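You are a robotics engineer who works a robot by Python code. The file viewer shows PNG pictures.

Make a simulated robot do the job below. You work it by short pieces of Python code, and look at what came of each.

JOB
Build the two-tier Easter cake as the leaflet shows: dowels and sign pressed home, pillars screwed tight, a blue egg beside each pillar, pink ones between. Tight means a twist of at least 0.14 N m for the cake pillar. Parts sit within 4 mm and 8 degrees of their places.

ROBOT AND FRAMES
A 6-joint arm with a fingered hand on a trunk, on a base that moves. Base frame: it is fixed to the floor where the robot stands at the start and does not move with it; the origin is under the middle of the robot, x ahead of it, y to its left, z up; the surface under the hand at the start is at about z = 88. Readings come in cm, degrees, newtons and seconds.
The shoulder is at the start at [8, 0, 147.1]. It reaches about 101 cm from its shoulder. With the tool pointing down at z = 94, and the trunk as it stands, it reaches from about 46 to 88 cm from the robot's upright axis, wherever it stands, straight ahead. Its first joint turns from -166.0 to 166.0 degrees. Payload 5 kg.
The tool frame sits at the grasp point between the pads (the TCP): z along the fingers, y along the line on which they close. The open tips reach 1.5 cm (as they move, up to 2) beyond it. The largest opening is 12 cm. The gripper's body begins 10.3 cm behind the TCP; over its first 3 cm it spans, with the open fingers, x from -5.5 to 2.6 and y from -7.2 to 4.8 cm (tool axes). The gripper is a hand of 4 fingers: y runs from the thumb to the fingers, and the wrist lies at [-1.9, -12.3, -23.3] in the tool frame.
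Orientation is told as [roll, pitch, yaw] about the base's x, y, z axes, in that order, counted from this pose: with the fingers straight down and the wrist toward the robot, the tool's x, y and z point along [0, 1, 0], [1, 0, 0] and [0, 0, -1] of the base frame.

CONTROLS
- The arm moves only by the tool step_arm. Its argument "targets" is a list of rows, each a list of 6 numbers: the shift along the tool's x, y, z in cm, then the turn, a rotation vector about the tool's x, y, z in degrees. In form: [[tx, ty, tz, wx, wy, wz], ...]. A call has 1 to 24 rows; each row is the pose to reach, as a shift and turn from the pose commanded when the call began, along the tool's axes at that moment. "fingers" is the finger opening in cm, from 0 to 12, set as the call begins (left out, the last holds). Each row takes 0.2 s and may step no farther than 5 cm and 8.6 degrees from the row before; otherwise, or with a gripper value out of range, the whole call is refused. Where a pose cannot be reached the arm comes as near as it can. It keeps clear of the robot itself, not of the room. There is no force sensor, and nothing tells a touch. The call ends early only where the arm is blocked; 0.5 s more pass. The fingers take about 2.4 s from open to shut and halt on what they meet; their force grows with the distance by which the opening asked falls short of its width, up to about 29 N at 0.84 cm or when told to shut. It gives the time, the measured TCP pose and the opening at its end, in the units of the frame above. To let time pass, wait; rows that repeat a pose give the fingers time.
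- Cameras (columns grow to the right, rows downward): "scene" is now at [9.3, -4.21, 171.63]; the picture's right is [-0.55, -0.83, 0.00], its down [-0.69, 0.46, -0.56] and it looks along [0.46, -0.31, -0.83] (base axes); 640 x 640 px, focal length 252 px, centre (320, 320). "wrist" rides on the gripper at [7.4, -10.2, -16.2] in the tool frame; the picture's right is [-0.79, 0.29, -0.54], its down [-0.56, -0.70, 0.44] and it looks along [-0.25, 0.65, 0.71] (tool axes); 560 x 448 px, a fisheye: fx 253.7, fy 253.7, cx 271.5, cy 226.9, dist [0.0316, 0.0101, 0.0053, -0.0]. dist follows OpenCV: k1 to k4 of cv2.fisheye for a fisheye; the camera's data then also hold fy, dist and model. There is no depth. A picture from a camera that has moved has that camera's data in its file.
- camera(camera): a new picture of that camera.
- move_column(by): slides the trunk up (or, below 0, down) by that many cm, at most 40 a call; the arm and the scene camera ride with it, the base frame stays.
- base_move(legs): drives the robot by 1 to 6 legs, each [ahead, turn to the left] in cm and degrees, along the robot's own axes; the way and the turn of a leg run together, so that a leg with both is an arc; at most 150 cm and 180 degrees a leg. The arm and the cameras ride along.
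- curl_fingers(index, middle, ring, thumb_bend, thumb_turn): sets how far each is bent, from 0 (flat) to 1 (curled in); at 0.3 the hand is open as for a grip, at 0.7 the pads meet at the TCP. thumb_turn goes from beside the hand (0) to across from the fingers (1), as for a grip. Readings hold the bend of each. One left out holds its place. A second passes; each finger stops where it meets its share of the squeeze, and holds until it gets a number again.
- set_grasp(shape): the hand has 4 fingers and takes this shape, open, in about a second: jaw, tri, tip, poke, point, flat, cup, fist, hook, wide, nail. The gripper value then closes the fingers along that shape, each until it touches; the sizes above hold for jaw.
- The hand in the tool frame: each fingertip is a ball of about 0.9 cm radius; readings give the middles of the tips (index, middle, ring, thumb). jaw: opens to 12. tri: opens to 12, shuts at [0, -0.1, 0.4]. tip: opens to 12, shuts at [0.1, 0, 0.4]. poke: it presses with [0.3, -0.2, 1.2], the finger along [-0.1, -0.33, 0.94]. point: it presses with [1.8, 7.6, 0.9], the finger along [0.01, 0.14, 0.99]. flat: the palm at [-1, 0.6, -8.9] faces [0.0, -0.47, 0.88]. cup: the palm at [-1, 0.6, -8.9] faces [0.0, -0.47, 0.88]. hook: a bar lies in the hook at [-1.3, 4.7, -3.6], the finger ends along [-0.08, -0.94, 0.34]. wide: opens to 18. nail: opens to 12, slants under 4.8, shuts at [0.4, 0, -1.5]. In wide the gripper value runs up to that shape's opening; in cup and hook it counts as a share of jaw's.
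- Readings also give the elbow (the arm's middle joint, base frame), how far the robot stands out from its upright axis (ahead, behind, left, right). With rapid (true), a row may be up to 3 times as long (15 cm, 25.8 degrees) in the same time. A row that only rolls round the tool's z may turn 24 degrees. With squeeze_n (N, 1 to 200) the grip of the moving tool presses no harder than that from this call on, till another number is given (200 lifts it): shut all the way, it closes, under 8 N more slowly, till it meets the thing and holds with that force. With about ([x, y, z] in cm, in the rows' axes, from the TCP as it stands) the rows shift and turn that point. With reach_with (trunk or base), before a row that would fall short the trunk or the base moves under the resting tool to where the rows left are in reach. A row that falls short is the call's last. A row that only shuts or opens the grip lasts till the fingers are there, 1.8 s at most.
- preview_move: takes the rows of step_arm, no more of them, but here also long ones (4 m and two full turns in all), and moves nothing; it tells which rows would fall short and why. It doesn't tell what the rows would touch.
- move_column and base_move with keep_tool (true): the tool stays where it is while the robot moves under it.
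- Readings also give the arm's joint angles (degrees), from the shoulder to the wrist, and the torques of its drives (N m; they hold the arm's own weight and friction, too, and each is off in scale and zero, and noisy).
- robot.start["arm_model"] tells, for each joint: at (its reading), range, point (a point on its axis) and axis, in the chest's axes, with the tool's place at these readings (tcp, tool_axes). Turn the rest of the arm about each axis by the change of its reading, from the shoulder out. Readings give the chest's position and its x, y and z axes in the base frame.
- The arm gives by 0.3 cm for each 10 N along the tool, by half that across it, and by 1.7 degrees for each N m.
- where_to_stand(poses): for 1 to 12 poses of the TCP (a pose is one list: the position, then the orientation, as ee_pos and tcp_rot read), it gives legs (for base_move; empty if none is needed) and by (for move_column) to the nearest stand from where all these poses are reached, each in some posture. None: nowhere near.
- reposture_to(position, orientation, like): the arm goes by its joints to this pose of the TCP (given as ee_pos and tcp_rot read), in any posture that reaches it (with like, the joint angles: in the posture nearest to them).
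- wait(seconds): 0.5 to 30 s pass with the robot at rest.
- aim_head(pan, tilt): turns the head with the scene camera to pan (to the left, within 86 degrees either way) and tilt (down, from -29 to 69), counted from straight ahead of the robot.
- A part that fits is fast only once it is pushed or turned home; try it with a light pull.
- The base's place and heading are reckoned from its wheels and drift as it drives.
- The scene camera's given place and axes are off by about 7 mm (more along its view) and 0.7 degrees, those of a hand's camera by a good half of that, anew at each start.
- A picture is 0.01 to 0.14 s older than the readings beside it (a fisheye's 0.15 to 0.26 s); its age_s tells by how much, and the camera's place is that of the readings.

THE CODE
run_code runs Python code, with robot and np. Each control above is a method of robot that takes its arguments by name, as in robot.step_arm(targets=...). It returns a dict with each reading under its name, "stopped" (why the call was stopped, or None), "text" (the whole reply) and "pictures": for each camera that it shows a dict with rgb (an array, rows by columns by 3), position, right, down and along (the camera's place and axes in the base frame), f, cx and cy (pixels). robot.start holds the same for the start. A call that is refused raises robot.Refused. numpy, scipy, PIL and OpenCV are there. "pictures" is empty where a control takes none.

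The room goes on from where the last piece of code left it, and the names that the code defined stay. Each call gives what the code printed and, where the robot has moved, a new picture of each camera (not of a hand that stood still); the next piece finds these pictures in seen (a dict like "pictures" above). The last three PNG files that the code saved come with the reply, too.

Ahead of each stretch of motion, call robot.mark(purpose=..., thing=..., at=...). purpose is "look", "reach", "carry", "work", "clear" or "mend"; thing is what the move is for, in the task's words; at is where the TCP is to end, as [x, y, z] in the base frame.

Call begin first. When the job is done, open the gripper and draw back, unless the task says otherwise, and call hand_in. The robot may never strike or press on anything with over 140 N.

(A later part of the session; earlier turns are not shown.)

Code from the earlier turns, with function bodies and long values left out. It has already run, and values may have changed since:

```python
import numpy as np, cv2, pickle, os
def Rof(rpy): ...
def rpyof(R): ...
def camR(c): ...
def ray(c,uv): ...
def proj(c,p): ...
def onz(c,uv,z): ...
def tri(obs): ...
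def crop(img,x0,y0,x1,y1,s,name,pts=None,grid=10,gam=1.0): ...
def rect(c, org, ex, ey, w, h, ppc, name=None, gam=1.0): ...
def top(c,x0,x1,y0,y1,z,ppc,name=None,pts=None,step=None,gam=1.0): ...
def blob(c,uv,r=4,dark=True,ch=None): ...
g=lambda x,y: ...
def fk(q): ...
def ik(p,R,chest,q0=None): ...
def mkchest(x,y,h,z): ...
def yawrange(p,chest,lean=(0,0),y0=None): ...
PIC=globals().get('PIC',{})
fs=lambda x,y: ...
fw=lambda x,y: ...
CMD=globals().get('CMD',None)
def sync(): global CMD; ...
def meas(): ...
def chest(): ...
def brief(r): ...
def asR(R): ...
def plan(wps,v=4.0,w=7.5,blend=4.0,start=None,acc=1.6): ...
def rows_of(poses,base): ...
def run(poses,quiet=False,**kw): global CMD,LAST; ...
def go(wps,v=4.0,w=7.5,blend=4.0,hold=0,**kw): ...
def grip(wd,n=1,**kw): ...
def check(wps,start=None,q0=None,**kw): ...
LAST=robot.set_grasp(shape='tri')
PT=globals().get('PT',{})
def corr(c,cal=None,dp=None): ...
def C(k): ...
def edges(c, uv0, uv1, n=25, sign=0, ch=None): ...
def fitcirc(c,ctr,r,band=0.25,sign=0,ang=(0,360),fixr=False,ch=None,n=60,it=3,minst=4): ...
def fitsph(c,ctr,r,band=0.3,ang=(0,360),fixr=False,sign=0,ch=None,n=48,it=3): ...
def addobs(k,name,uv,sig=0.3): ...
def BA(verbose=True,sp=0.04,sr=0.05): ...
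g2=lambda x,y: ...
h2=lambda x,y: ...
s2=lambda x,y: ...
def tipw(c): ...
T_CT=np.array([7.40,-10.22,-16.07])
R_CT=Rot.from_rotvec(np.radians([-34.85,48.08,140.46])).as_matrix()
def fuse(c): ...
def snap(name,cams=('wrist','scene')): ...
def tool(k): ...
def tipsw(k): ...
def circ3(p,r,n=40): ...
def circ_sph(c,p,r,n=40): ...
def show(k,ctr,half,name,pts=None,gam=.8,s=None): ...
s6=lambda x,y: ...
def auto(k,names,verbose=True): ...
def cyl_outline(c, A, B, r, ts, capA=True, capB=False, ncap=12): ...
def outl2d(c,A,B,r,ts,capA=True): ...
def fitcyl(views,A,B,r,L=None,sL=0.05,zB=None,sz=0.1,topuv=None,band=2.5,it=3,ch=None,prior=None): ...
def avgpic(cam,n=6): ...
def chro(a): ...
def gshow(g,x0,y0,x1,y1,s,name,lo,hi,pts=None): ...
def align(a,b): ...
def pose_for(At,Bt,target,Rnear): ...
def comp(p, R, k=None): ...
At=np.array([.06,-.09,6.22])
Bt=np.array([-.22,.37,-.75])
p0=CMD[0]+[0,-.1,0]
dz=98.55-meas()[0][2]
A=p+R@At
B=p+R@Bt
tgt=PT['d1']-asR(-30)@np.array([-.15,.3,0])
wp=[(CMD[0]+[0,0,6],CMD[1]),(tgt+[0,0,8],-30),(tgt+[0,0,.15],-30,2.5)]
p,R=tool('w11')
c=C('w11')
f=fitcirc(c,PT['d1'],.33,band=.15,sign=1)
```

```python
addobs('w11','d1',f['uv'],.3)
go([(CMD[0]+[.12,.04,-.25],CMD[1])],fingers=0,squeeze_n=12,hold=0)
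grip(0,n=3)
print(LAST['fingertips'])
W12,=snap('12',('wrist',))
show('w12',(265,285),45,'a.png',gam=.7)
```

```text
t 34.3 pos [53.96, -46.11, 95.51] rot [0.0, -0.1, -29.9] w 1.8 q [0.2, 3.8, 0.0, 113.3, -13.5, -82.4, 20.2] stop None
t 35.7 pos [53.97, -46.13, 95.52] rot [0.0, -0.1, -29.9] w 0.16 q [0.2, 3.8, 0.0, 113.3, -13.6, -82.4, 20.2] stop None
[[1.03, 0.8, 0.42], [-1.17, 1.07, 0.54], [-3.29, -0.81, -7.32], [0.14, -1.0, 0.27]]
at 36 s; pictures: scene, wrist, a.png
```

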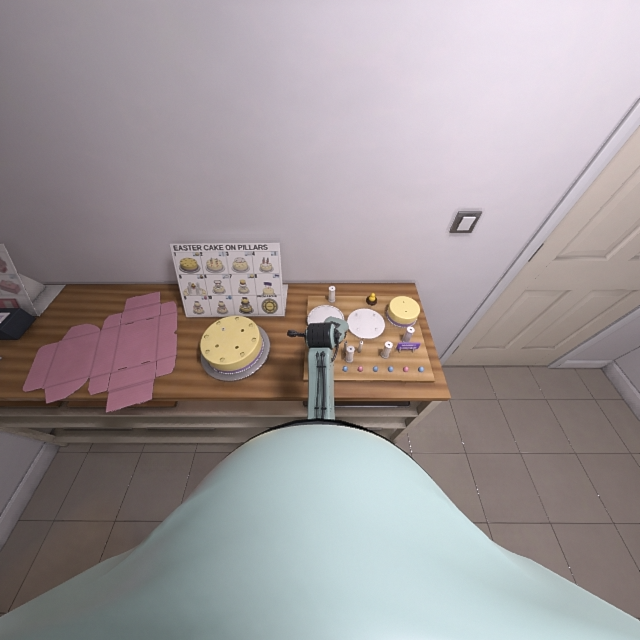

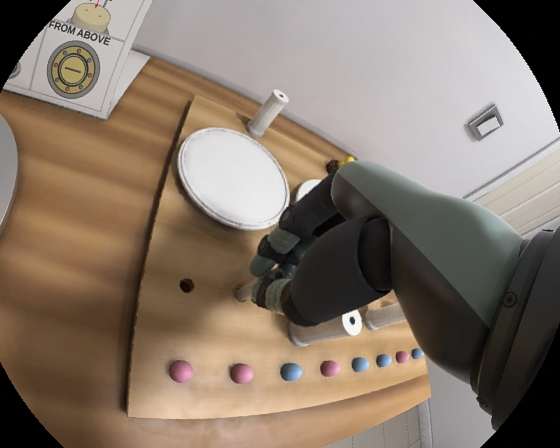

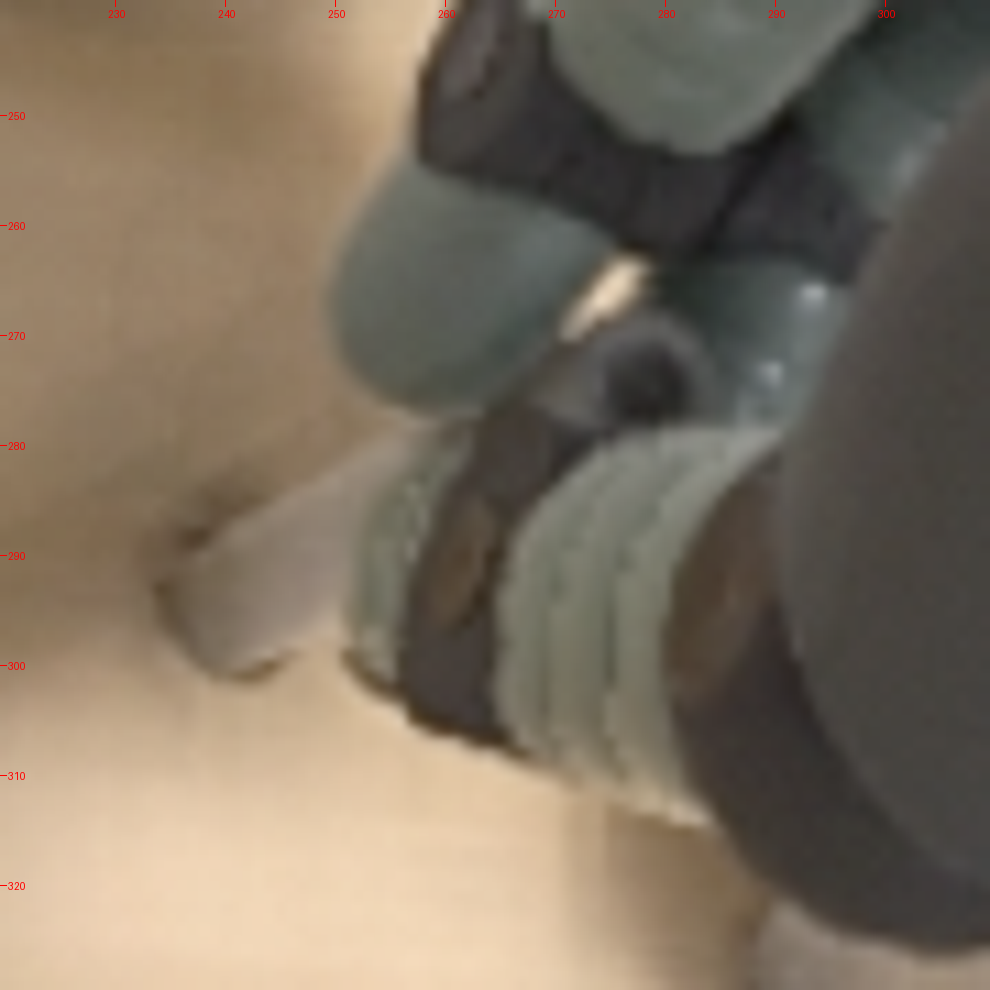

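```python
zt=-(PT['d1'][2]-tool('w12')[0][2]);print('top in tool z',zt)
def carry_dowel(H,yaw,zh=104.7):
    p=PT[H]-asR(yaw)@np.array([-.1,.15,0]);p[2]=zh
    robot.mark(purpose="carry",thing="dowel",at=[float(p[0]),float(p[1]),98.6])
    s=CMD[0]
    d=p-s;d[2]=0;d/=np.linalg.norm(d)
    wp=[([s[0],s[1],107],CMD[1],3),([p[0]-3*d[0],p[1]-3*d[1],106.5],yaw),(p,yaw,2)]
    check(wp,blend=3);go(wp,blend=3,hold=1);print(LAST['fingertips'])
def calib_cake(n,ws,ss=()):
    auto('w'+n,ws,verbose=False)
    if 's'+n in PIC:
        for q in ss:
            if q[0]=='p': addobs('s'+n,q,fitcirc(C('s'+n),PT[q],1.35,band=.5,sign=-1)['uv'],.25)
            else: addobs('s'+n,q,blob(PIC['s'+n],proj(C('s'+n),PT[q]),3),.25)
    BA(False)
def meas_dowel(n,zt,H,L=7.15):
    c=C('w'+n);cs=C('s'+n);p,R=tool('w'+n)
    B=p+R@np.array([-.15,.3,zt]);ft=fitcirc(c,B,.35,band=.2,sign=1,it=5,fixr=True,minst=1);print('top',ft['uv'],ft['mad'],ft['n'])
    B=ft['c'];A=p+R@np.array([0,.1,zt+L])
    views=[(c,np.linspace(.03,.4,12),True,.4)]
    A1,B1,sd,E,chi=fitcyl(views,A,B,.6,L=L,sL=.02,zB=B[2],sz=.02,topuv=ft['uv'],ch=(-.5,-.5,1),it=5,band=3)
    print('wrist only: A-H',A1-PT[H],'B-A',B1-A1,'chi %.2f'%chi,'tool',R.T@(A1-p),R.T@(B1-p))
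    views.append((cs,np.linspace(.15,.55,6),False,.4))
    A2,B2,sd,E2,chi=fitcyl(views,A1,B1,.6,L=L,sL=.15,zB=B[2],sz=.1,topuv=ft['uv'],ch=(-.5,-.5,1))
    print('both: A-H',A2-PT[H],'B-A',B2-A2,'chi %.2f'%chi,'tool',R.T@(A2-p),R.T@(B2-p))
    show('w'+n,(255,290),40,'a.png',pts=[E[0],circ3(B1,.6),circ3(A1,.6,16)],gam=.7)
    show('s'+n,A1,15,'b.png',pts=[E2[1],circ3(A1,.6,12)])
    return [(R.T@(a-p),R.T@(b-p)) for a,b in((A1,B1),(A2,B2))]
carry_dowel('H1',-24)
snap('13');calib_cake('13',['H2','H3','E3','E4','E5','E6'],['pA','pB','pC','pD'])
M=meas_dowel('13',zt,'H1')
```

```text
top in tool z -0.5883569499872578
rows 15 ik err 0.00 max joint step 5 margin 13 q [-35.  28.   0.  95. -29. -97.  42.]
t 39.3 pos [62.95, -14.66, 104.77] rot [-0.1, 0.2, -23.8] w 0.1 q [-35.4, 28.1, 0.0, 94.6, -28.5, -97.1, 42.0] stop None
[[1.09, 0.96, 0.43], [-1.17, 1.07, 0.54], [-3.3, -0.51, -7.75], [0.24, -0.93, 0.35]]
chi2 69.0 dof 235
wrist [ 0.05 -0.04  0.19  0.07  0.05 -0.32] +- [0.19 0.17 0.23 0.1  0.08 0.06]
scene [ 0.23 -0.05 -0.5  -0.89 -0.22  0.34] +- [0.28 0.31 0.31 0.17 0.16 0.07]
top [279.21 272.54] 0.01687623172456232 58
wrist only: A-H [-0.33  0.25  1.7 ] B-A [ 0.59 -0.47  7.11] chi 1.47 tool [ 0.01 -0.11  6.53] [-0.19  0.59 -0.59]
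both: A-H [-0.33  0.24  1.67] B-A [ 0.59 -0.45  7.15] chi 1.31 tool [ 0.   -0.11  6.56] [-0.18  0.59 -0.59]
at 39 s; pictures: scene, wrist, a.png, b.png
```

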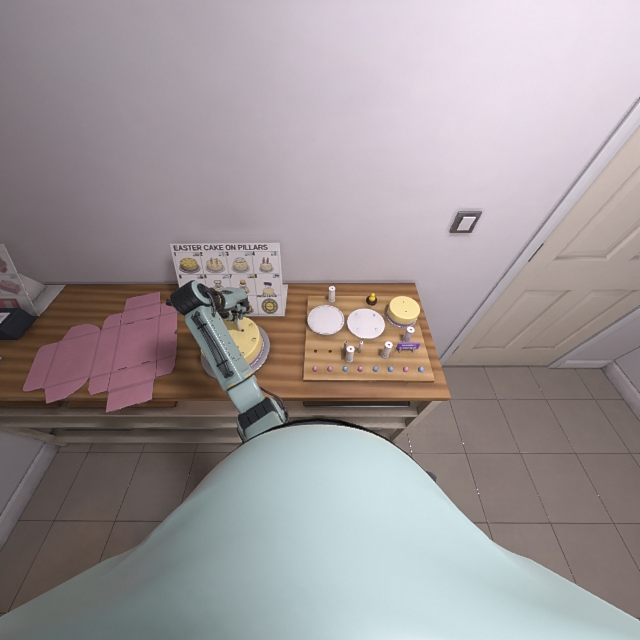

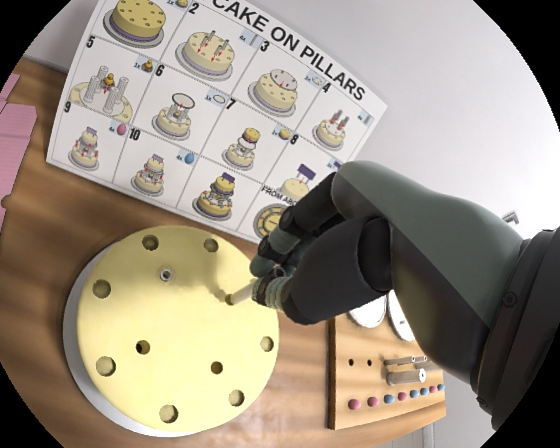

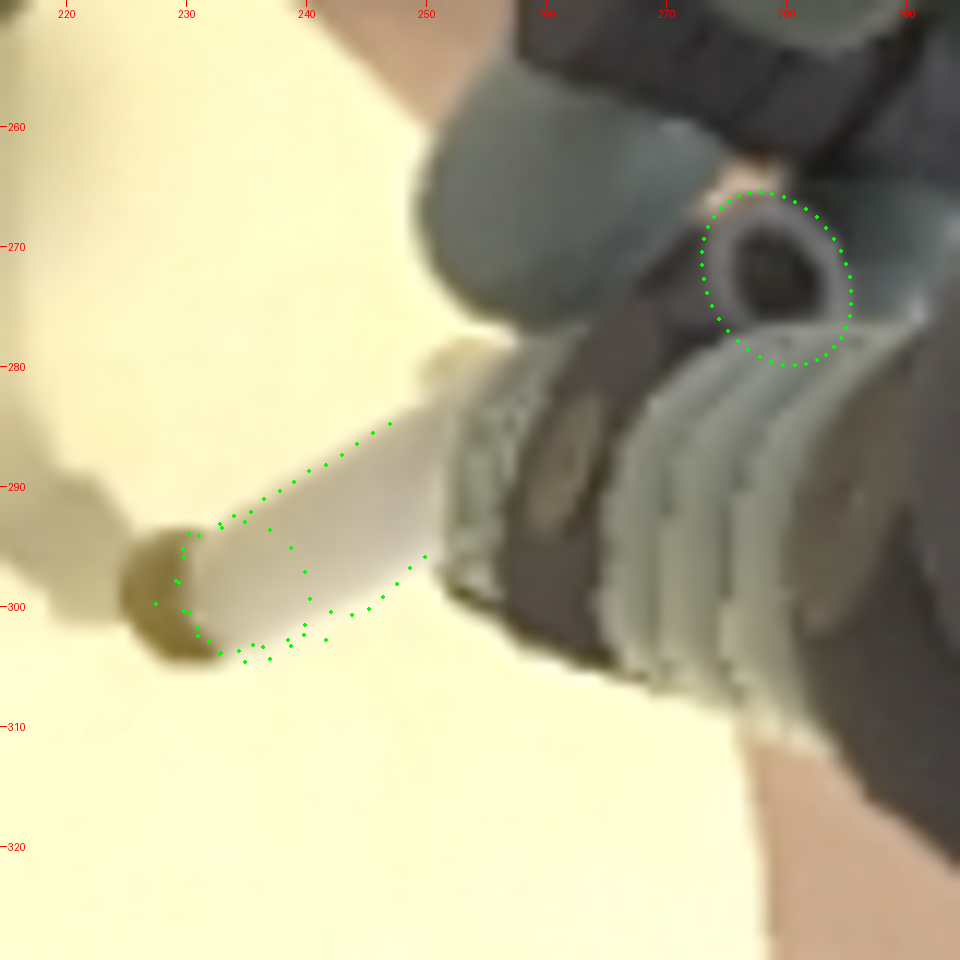

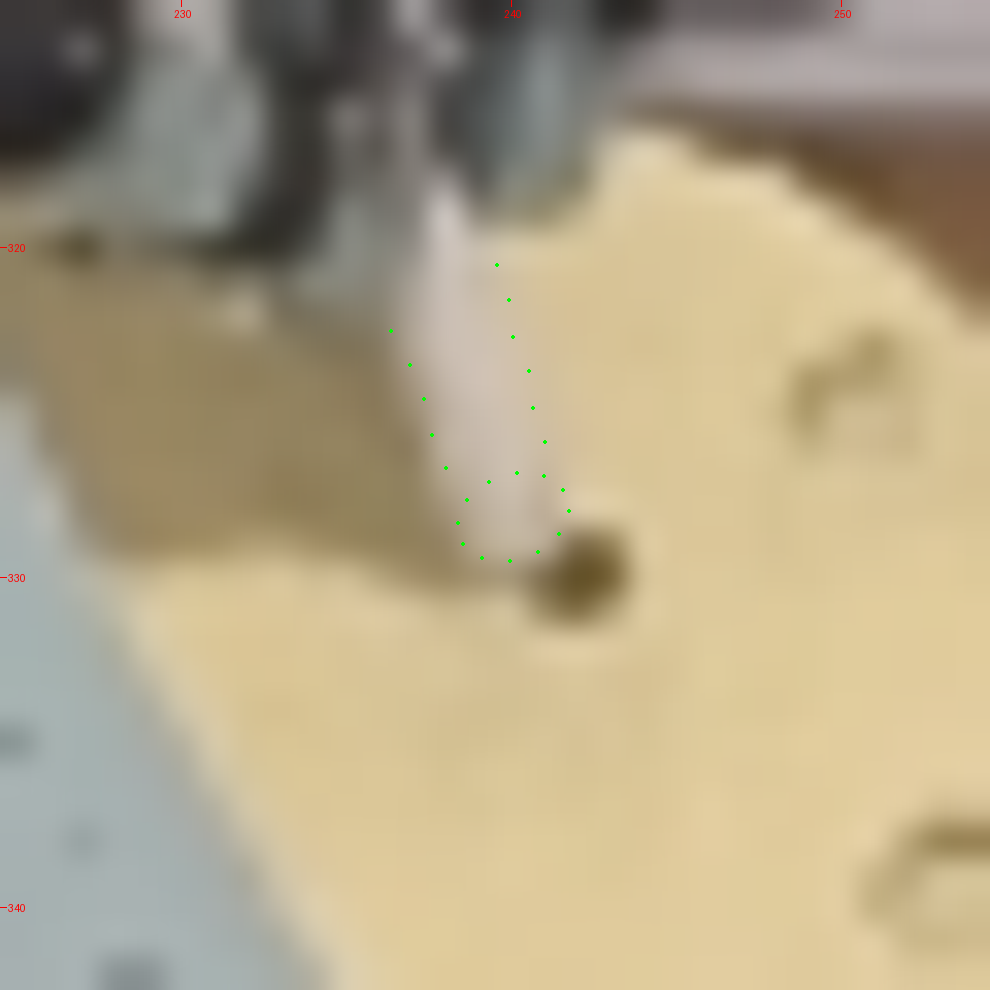

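```python
def lineup(n,n2,H,At,Bt,ws,h=.5):
    p,R=pose_for(At,Bt,PT[H]+[0,0,h],tool('w'+n)[1])
    go([comp(p,R,'w'+n)],v=1.5,w=4,hold=1)
    snap(n2,('wrist',));calib_cake(n2,ws)
    p,R=tool('w'+n2);A=p+R@At;B=p+R@Bt;print('A-H',A-PT[H],'B-A',B-A)
    show('w'+n2,(255,290),40,'a.png',pts=[circ3(A,.6,16),circ3(B,.6),circ3(PT[H],.625,16)],gam=.7)
    return A-PT[H]
At,Bt=M[1];At=At+[.03,.03,0]
err=lineup('13','14','H1',At,Bt,['H2','H3','E3','E4','E5','E6'])
```

```text
t 40.1 pos [62.66, -14.6, 103.39] rot [-1.9, -5.5, -23.8] w 0.13 q [-38.0, 25.4, 0.0, 94.5, -34.5, -92.8, 43.9] stop None
chi2 76.4 dof 247
wrist [-0.06 -0.03  0.33  0.09  0.05 -0.31] +- [0.18 0.17 0.22 0.1  0.08 0.06]
scene [ 0.2   0.01 -0.31 -0.88 -0.23  0.33] +- [0.28 0.31 0.29 0.17 0.16 0.07]
A-H [-0.14  0.    0.61] B-A [-0.01  0.02  7.19]
at 40 s; pictures: scene, wrist, a.png
```

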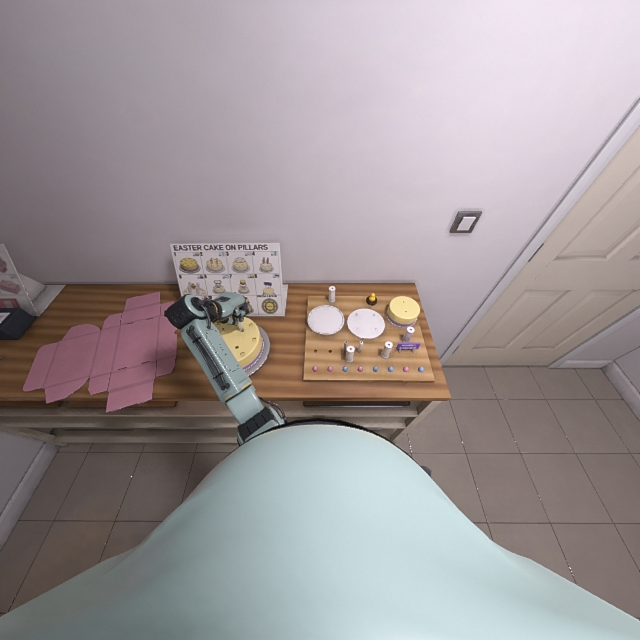

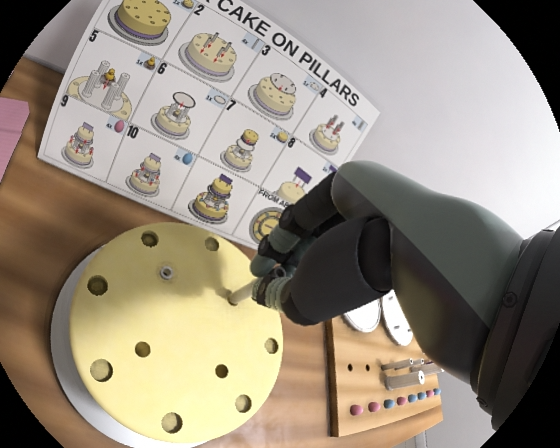

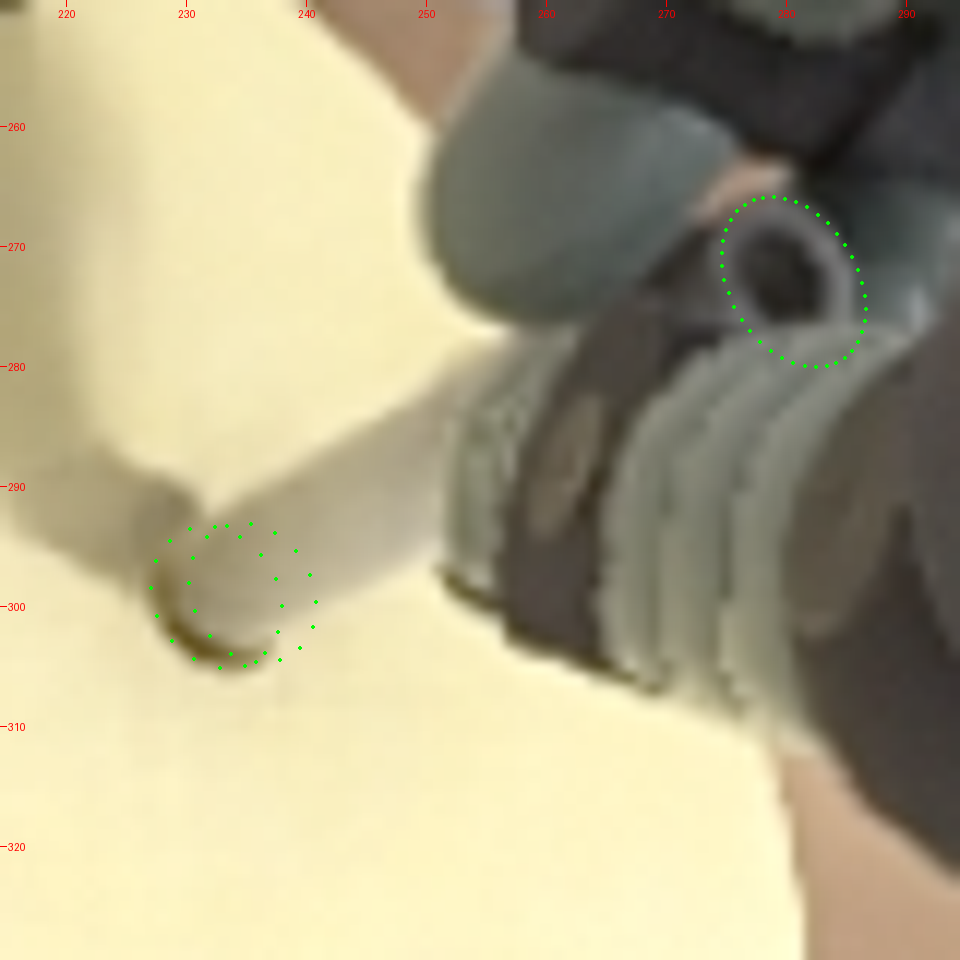

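```python
lib9=r'''
def vt(k):
    c=C(k);R=camR(c)@R_CT.T;return c['position']-R@T_CT,R
def tov(k,P): p,R=vt(k);return (np.array(P)-p)@R
def tow(k,P): p,R=vt(k);return p+np.array(P)@R.T
def moved(A,target,dR=np.eye(3)):
    # command that turns the held thing by dR about its point A and takes A to target
    return np.array(target,float)+dR@(CMD[0]-(CMD[0]-meas()[0])-A)+(CMD[0]-meas()[0]),dR@CMD[1]
'''
open('/workdir/lib9.py','w').write(lib9);exec(lib9)
def meas_dowel(n,zt,H,L=7.15,scene=True,A0=(0,.0)):
    k='w'+n;c=C(k)
    B=tow(k,[-.15,.35,zt]);ft=fitcirc(c,B,.35,band=.2,sign=1,it=5,fixr=True,minst=1);print('top',ft['uv'],ft['mad'],ft['n'])
    B=ft['c'];A=tow(k,[A0[0],A0[1],zt+L])
    views=[(c,np.linspace(.03,.4,12),True,.4)]
    A1,B1,sd,E,chi=fitcyl(views,A,B,.6,L=L,sL=.02,zB=B[2],sz=.02,topuv=ft['uv'],it=5,band=2.5)
    print('wrist only: A-H',A1-PT[H],'B-A',B1-A1,'chi %.2f'%chi,'tool',tov(k,A1),tov(k,B1))
    show(k,(255,290),40,'a.png',pts=[E[0],circ3(B1,.6),circ3(A1,.6,16)],gam=.7)
    if scene: show('s'+n,A1,15,'b.png',pts=[circ3(A1,.6,12),circ3((A1+B1)/2,.6,12)])
    return A1,B1
zt=tov('w12',PT['d1'])[2];print(zt)
A,B=meas_dowel('14',zt,'H1',scene=False)
```

```text
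-0.7462056143346
top [279.81 272.62] 0.021086460640741655 60
wrist only: A-H [-0.22  0.39  0.59] B-A [ 0.13 -0.34  7.14] chi 1.19 tool [ 0.42 -0.58  6.33] [-0.1   0.36 -0.74]
at 40 s; pictures: a.png
```

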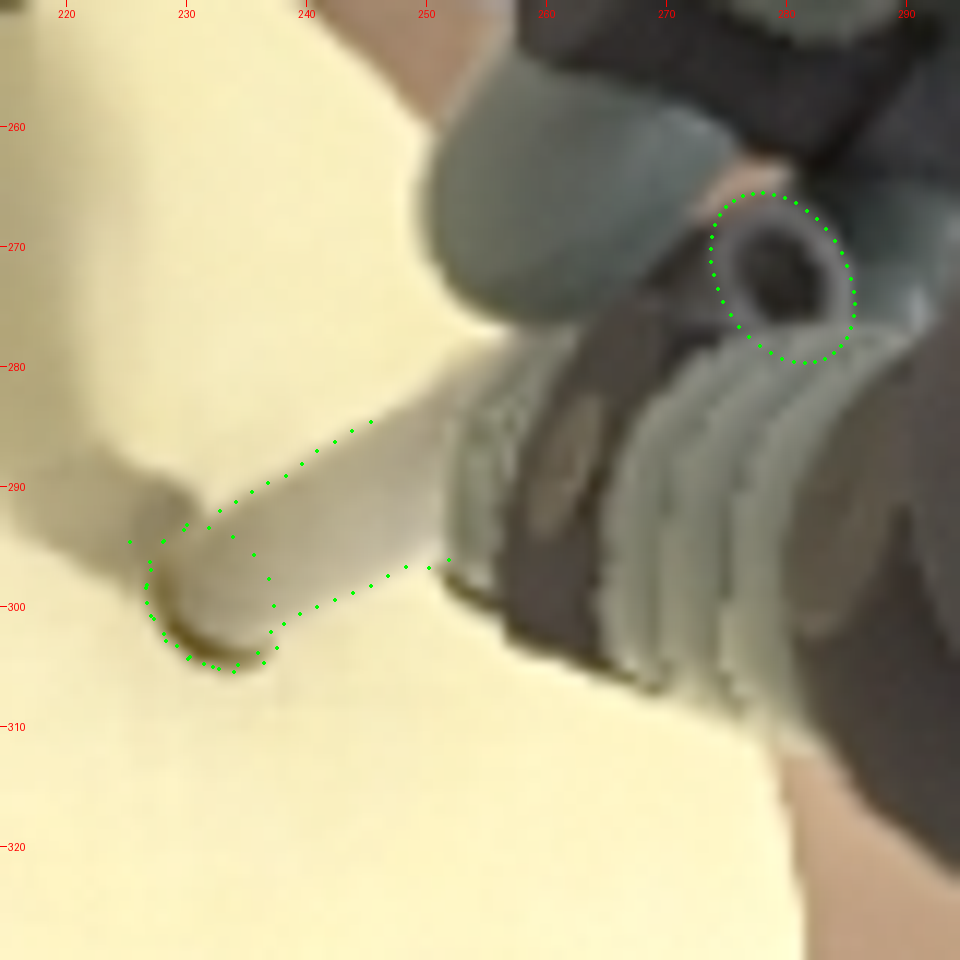

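```python
A,B=meas_dowel('13',zt,'H1')
At,Bt=tov('w13',A),tov('w13',B)
A,B=tow('w14',At),tow('w14',Bt);print(A-PT['H1'],B-A)
show('w14',(245,295),25,'c.png',pts=[circ3(A,.6,24)],gam=1.2)
```

```text
top [279.23 272.55] 0.018200332793730095 58
wrist only: A-H [-0.3   0.25  1.79] B-A [ 0.5  -0.41  7.12] chi 1.83 tool [ 0.14 -0.28  6.38] [-0.06  0.33 -0.74]
[-0.06  0.01  0.57] [-0.05  0.08  7.15]
at 40 s; pictures: a.png, b.png, c.png
```

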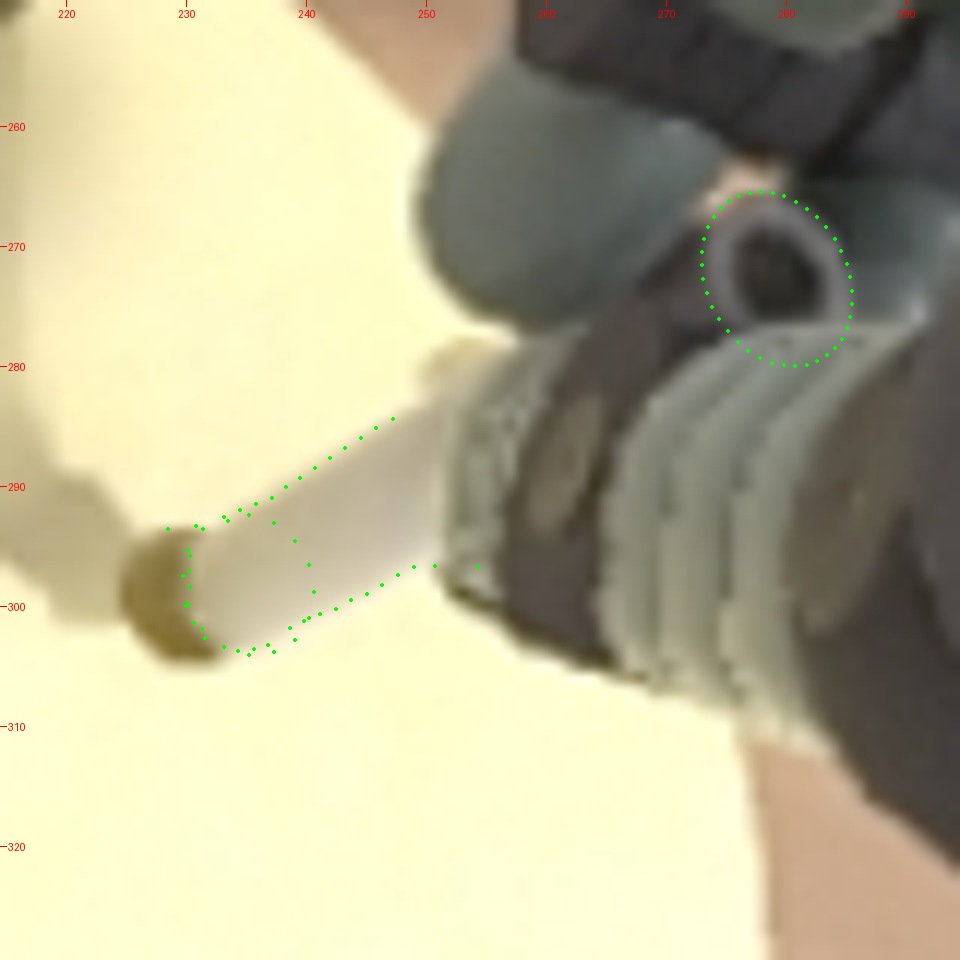

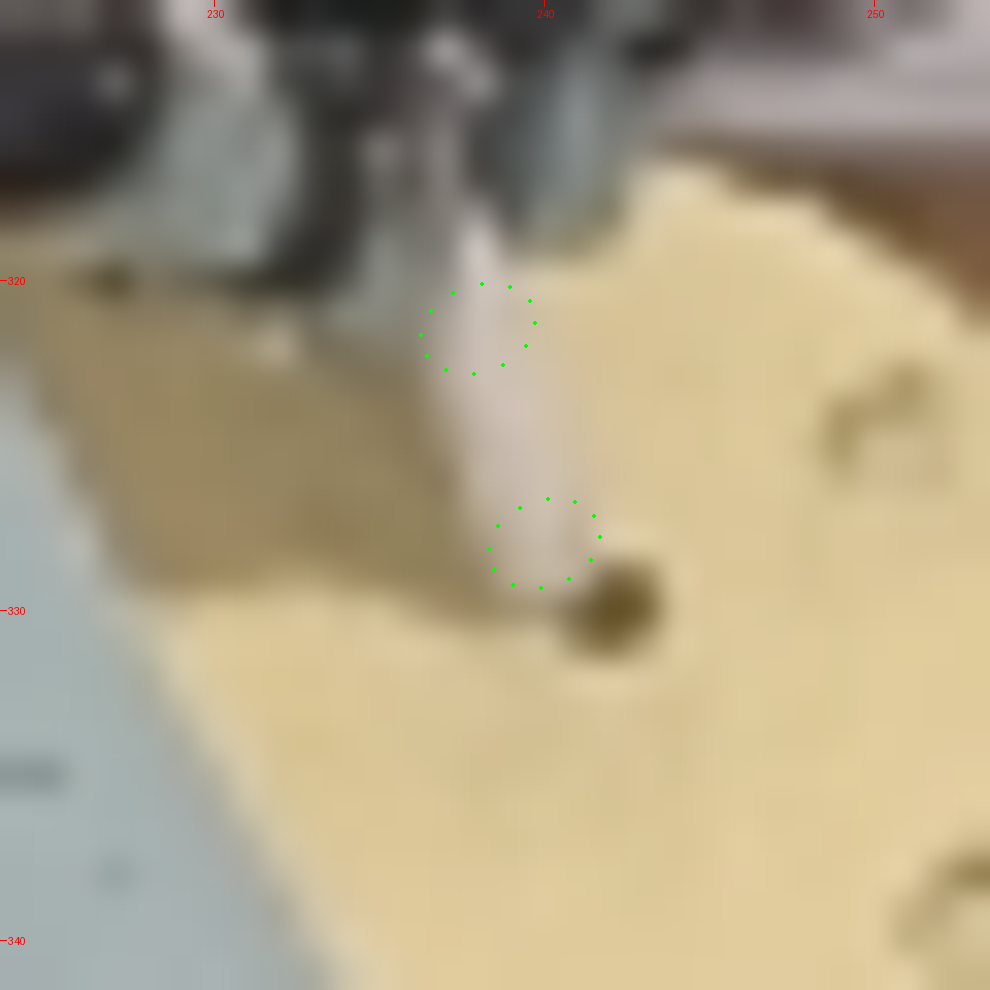

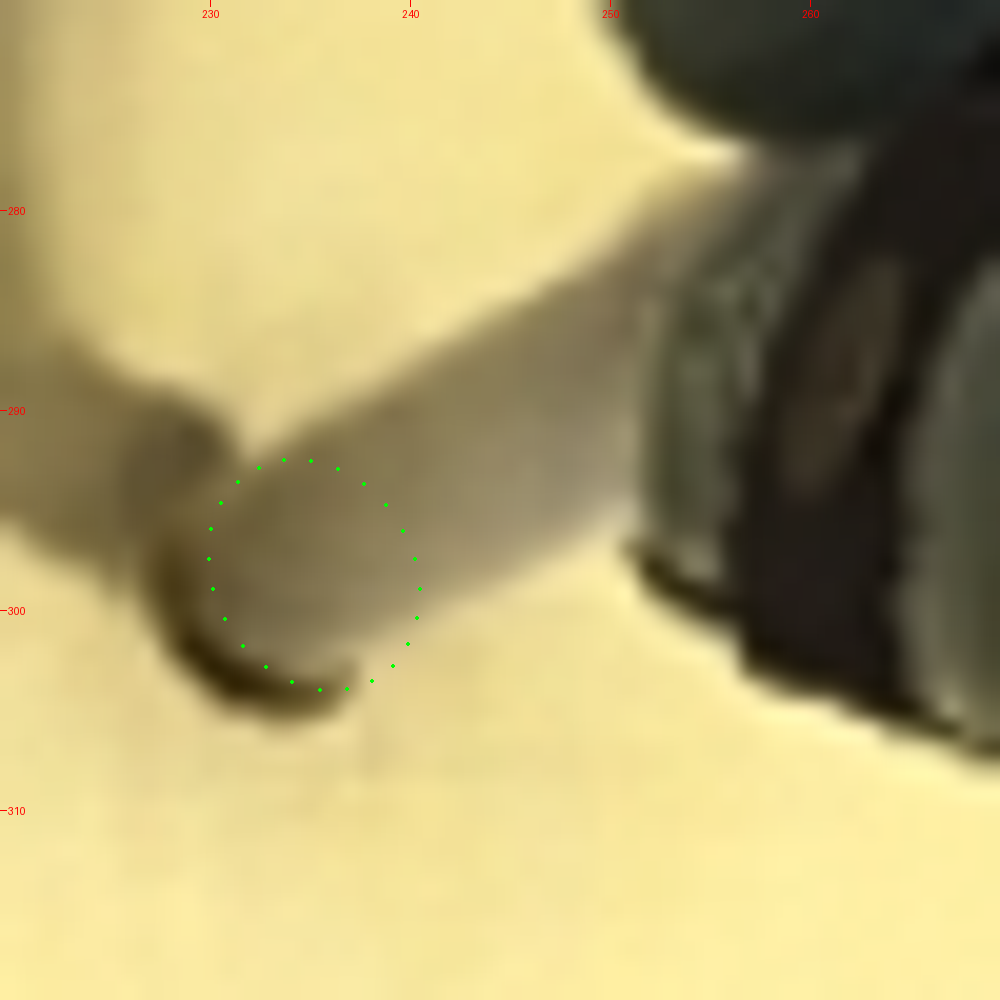

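```python
A=onz(C('w14'),(234.5,297.0),A[2]);err=A-PT['H1'];print(err)
def feed(err,zend=98.8):
    p0=CMD[0]-[err[0],err[1],0];dz=zend-meas()[0][2]
    robot.mark(purpose="work",thing="dowel (push into the cake)",at=[float(p0[0]),float(p0[1]),zend])
    go([(p0+[0,0,-.2],CMD[1],.4),(p0+[0,0,-1.5],CMD[1],.45),(p0+[0,0,dz],CMD[1],1)],blend=.1)
    print(LAST['fingertips'])
feed(err,100.3)
snap('15',('wrist',));calib_cake('15',['H2','H3','E3','E4','E5','E6'])
show('w15',(260,285),40,'a.png',pts=[circ3(tow('w15',Bt),.6),circ3(PT['H1'],.625,16)],gam=.7)
```

```text
[0.06 0.1  0.57]
t 41.7 pos [62.61, -14.78, 100.25] rot [-2.0, -5.2, -23.7] w 0.17 q [-37.9, 23.7, 0.0, 91.7, -34.3, -89.0, 46.4] stop None
[[1.09, 0.9, 0.36], [-1.17, 1.07, 0.54], [-3.3, -0.51, -7.75], [0.24, -0.93, 0.35]]
chi2 99.7 dof 259
wrist [-0.1  -0.01  0.32  0.06  0.03 -0.31] +- [0.17 0.17 0.21 0.1  0.08 0.06]
scene [ 0.14  0.06 -0.3  -0.88 -0.2   0.31] +- [0.28 0.31 0.28 0.17 0.16 0.07]
at 42 s; pictures: scene, wrist, a.png
```

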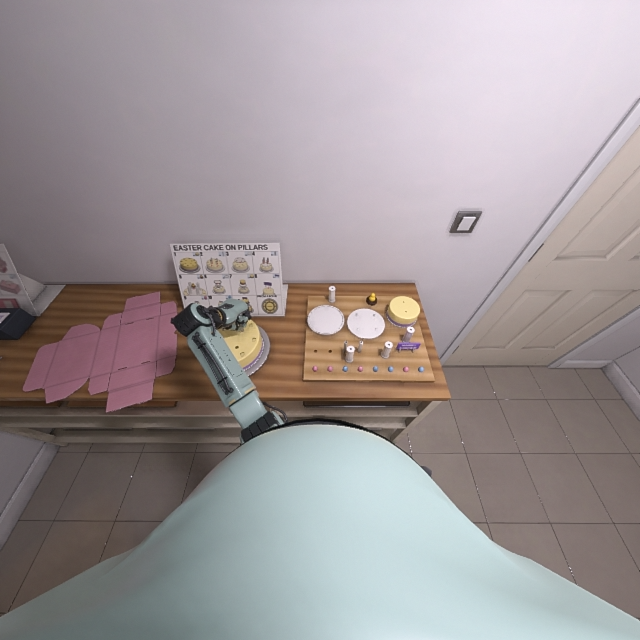

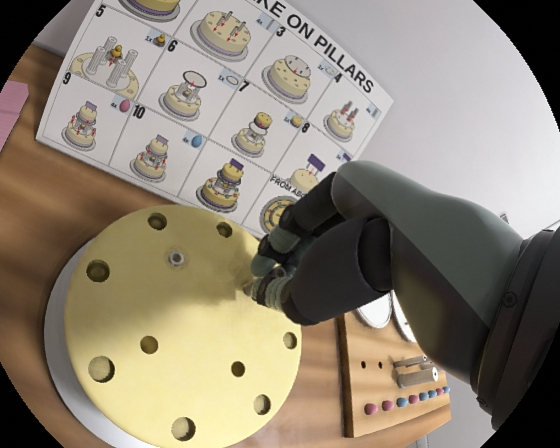

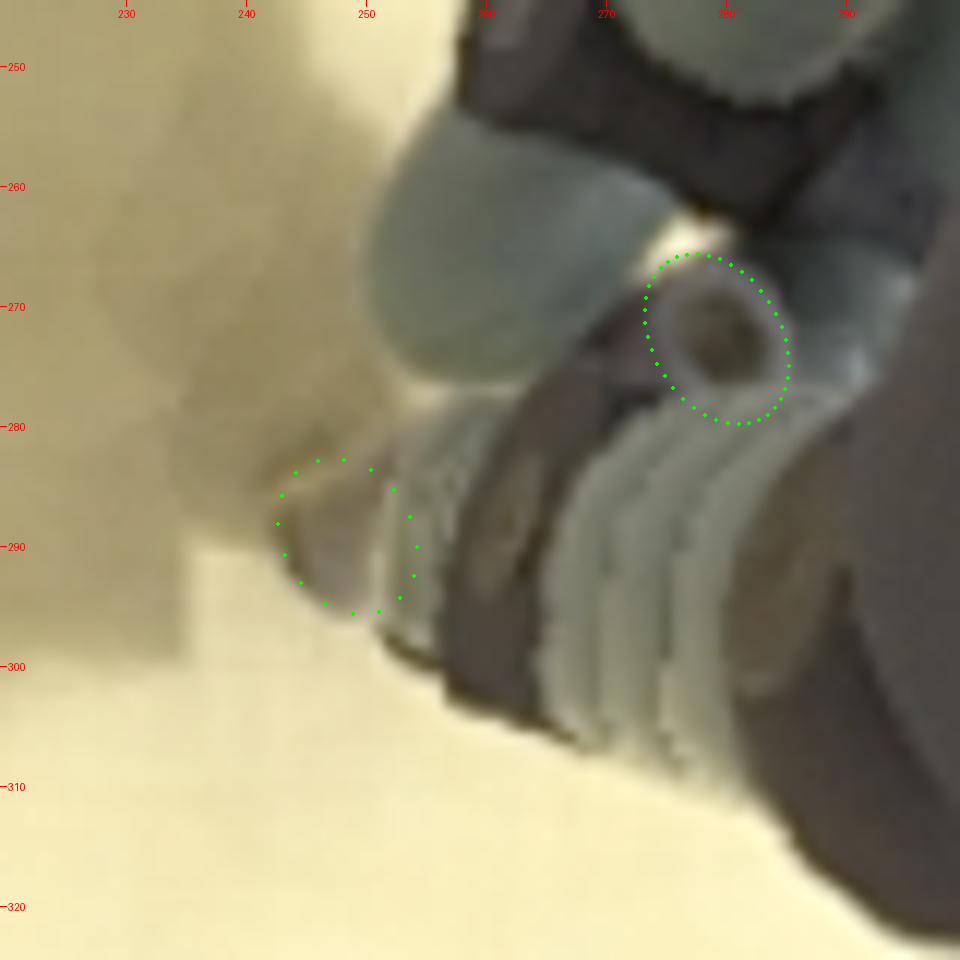

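```python
go([(CMD[0]+[0,0,-1.5],CMD[1])],v=1,quiet=True)
def next_dowel(d,yaw,n):
    robot.mark(purpose="clear",thing="dowel",at=list(CMD[0]+[0,0,5]))
    grip(2.6,n=2,quiet=True)
    tgt=PT[d]-asR(yaw)@np.array([-.15,.35,0]);tgt[2]=PT[d][2]-.65
    robot.mark(purpose="reach",thing="next dowel",at=list(tgt))
    wp=[(CMD[0]+[0,0,6],CMD[1]),(tgt+[0,0,9],yaw),(tgt,yaw,2.5)]
    check(wp);go(wp,hold=1)
    snap(n);k='w'+n
    c=C(k);f=fitcirc(c,PT[d],.35,band=.2,sign=1,it=4);print(f['r'],f['mad'],'vt',tov(k,f['c']),'pred',tov(k,PT[d]))
    show(k,(275,290),60,'a.png',pts=[circ3(PT[d],.6)],gam=.7)
    return f
f=next_dowel('d2',-55,'16')
show('s16',PT['H1'],30,'b.png')
```

```text
rows 16 ik err 0.00 max joint step 5 margin 13 q [  1.   7.   0. 109. -26. -89.  41.]
t 47.3 pos [53.52, -51.54, 95.28] rot [-0.2, -0.1, -54.7] w 2.65 q [1.0, 7.1, 0.0, 108.9, -26.1, -88.7, 40.8] stop None
0.3483160993672172 0.018198863975899315 vt [-0.11 -0.   -1.  ] pred [-0.14  0.02 -1.  ]
at 47 s; pictures: scene, wrist, a.png, b.png
```

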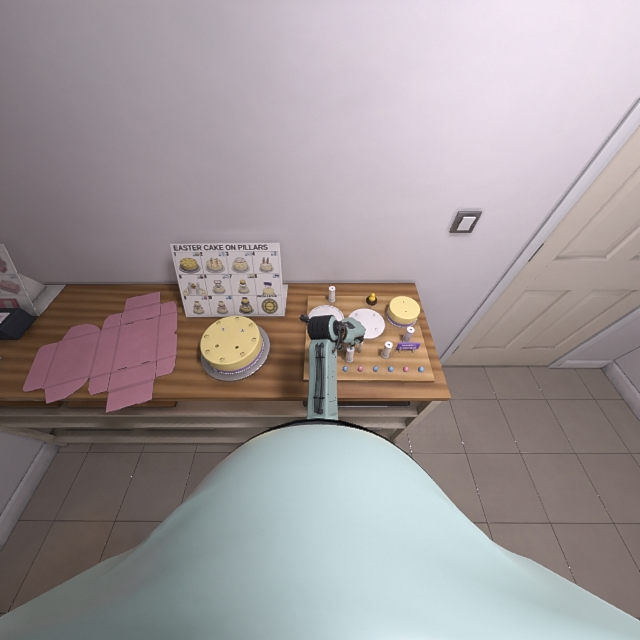

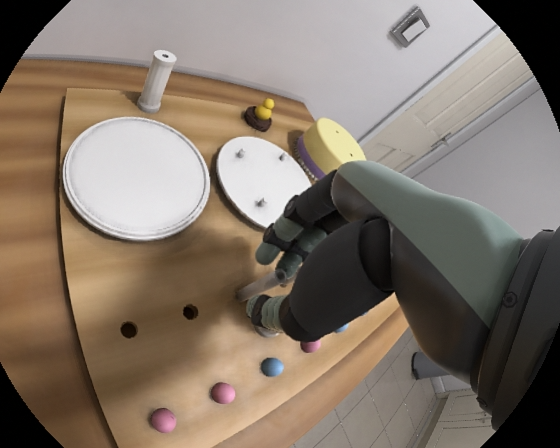

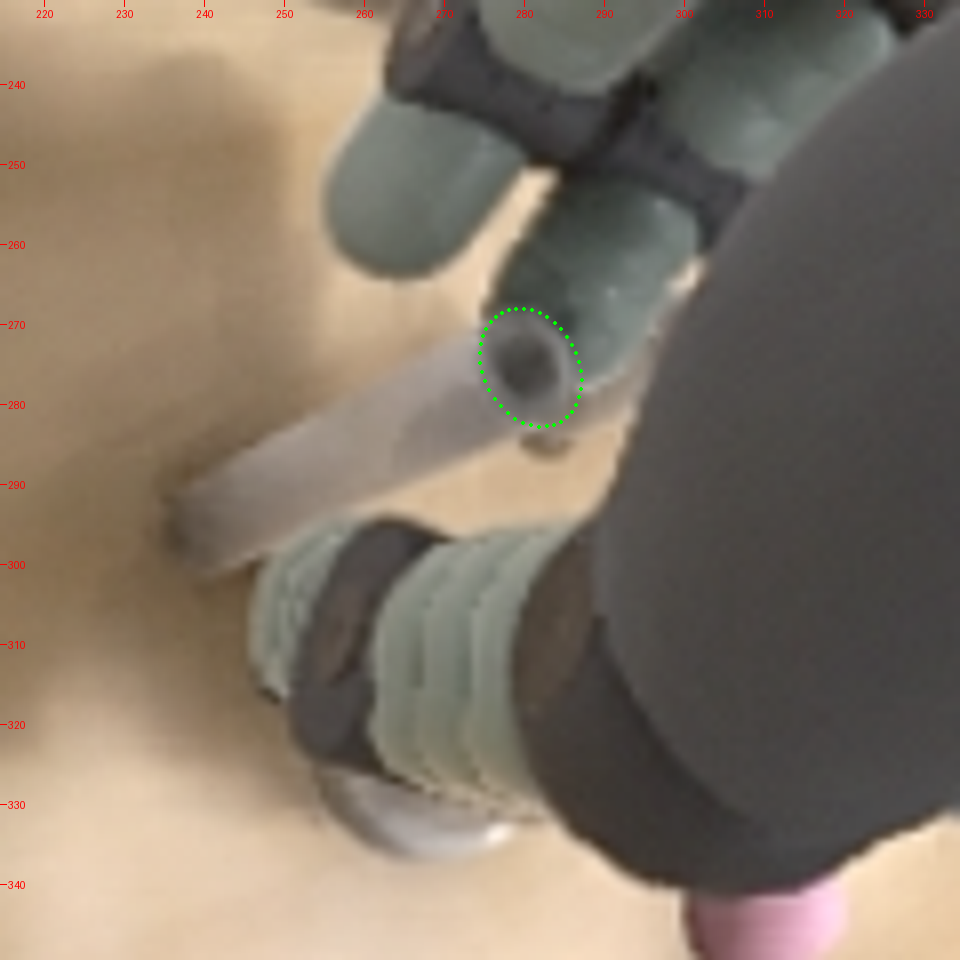

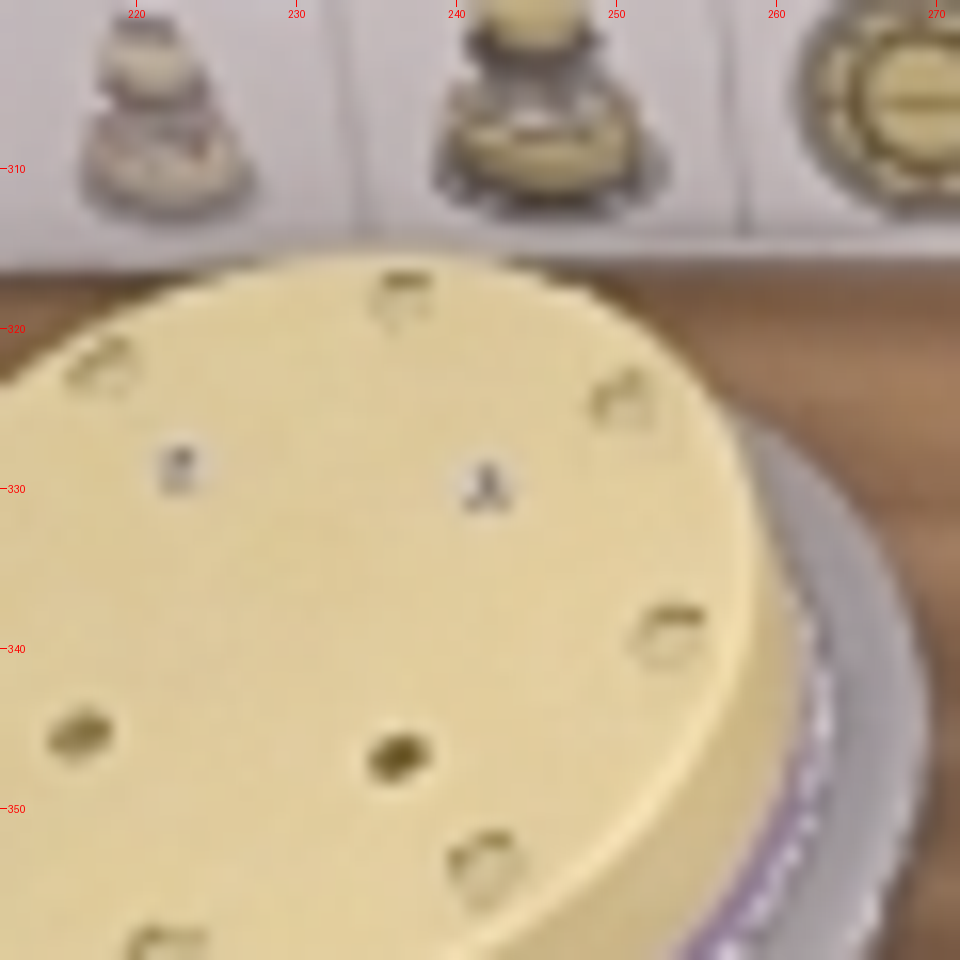

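```python
addobs('w16','d2',f['uv'],.3);auto('w16',['pD','e0','e1','e2']);BA(False)
def take_dowel(d,n,f):
    k='w'+n;q=tov(k,onz(C(k),f['uv'],PT[d][2]));dv=q-np.array([-.05,.4,-.8]);print('trim',dv)
    R=vt(k)[1];zt=q[2]
    if np.abs(dv[:2]).max()>.15:
        z0=meas()[0][2]
        go([(CMD[0]+R@dv,CMD[1])],v=1,quiet=True); grip(0,squeeze_n=12); zt+=meas()[0][2]-z0
    else: grip(0,squeeze_n=12)
    print(LAST['fingertips'],'zt',zt);return zt
zt=take_dowel('d2','16',f)
carry_dowel('H3',-15)
snap('17');calib_cake('17',['H2','E3','E4','E5','E6'],['pA','pB','pC','pD'])
A,B=meas_dowel('17',zt,'H3',A0=(.1,-.2))
```

```text
w16 pD [164.97  55.46] [0.41 1.09] r 1.32 mad 0.015 n 60
w16 e0 [162.76 419.88] [-0.13 -1.08] r 0.97 mad 0.020 n 48
w16 e1 [222.34 392.72] [-0.33 -0.77] r 0.98 mad 0.039 n 48
w16 e2 [270.93 366.64] [-0.91 -0.54] r 0.99 mad 0.034 n 48
chi2 106.6 dof 269
wrist [-0.06  0.08  0.28  0.08  0.02 -0.29] +- [0.16 0.13 0.19 0.1  0.08 0.06]
scene [ 0.17  0.07 -0.41 -0.92 -0.19  0.34] +- [0.27 0.3  0.24 0.17 0.15 0.07]
trim [-0.12 -0.32 -0.08]
t 49.3 pos [53.24, -51.3, 95.61] rot [-0.1, -0.2, -54.7] w 0.25 q [0.8, 6.8, 0.0, 109.7, -26.2, -89.2, 40.9] stop None
[[1.13, 0.58, 0.49], [-1.16, 1.15, 0.43], [-3.29, -0.79, -6.89], [-0.01, -1.14, 0.27]] zt -0.5500929200023389
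rows 18 ik err 0.00 max joint step 5 margin 7 q [-45.  26.   0.  98. -29. -98.  42.]
t 53.5 pos [57.42, -6.37, 104.59] rot [-0.3, 0.3, -15.1] w 0.2 q [-44.8, 26.4, 0.0, 97.2, -29.0, -98.4, 42.0] stop None
[[1.0, 0.38, 0.42], [-1.14, 1.07, 0.48], [-3.28, -0.47, -7.8], [0.11, -0.89, 0.29]]
chi2 113.0 dof 287
wrist [-0.02  0.04  0.29  0.04 -0.01 -0.3 ] +- [0.15 0.13 0.18 0.1  0.08 0.06]
scene [ 0.17  0.   -0.41 -0.95 -0.18  0.35] +- [0.27 0.3  0.23 0.16 0.15 0.07]
top [281.39 274.8 ] 0.01921078963617545 60
wrist only: A-H [-0.1   0.32  1.42] B-A [ 0.4  -0.84  7.09] chi 1.56 tool [ 0.37 -0.18  6.54] [-0.39  0.39 -0.55]
at 53 s; pictures: scene, wrist, a.png, b.png
```

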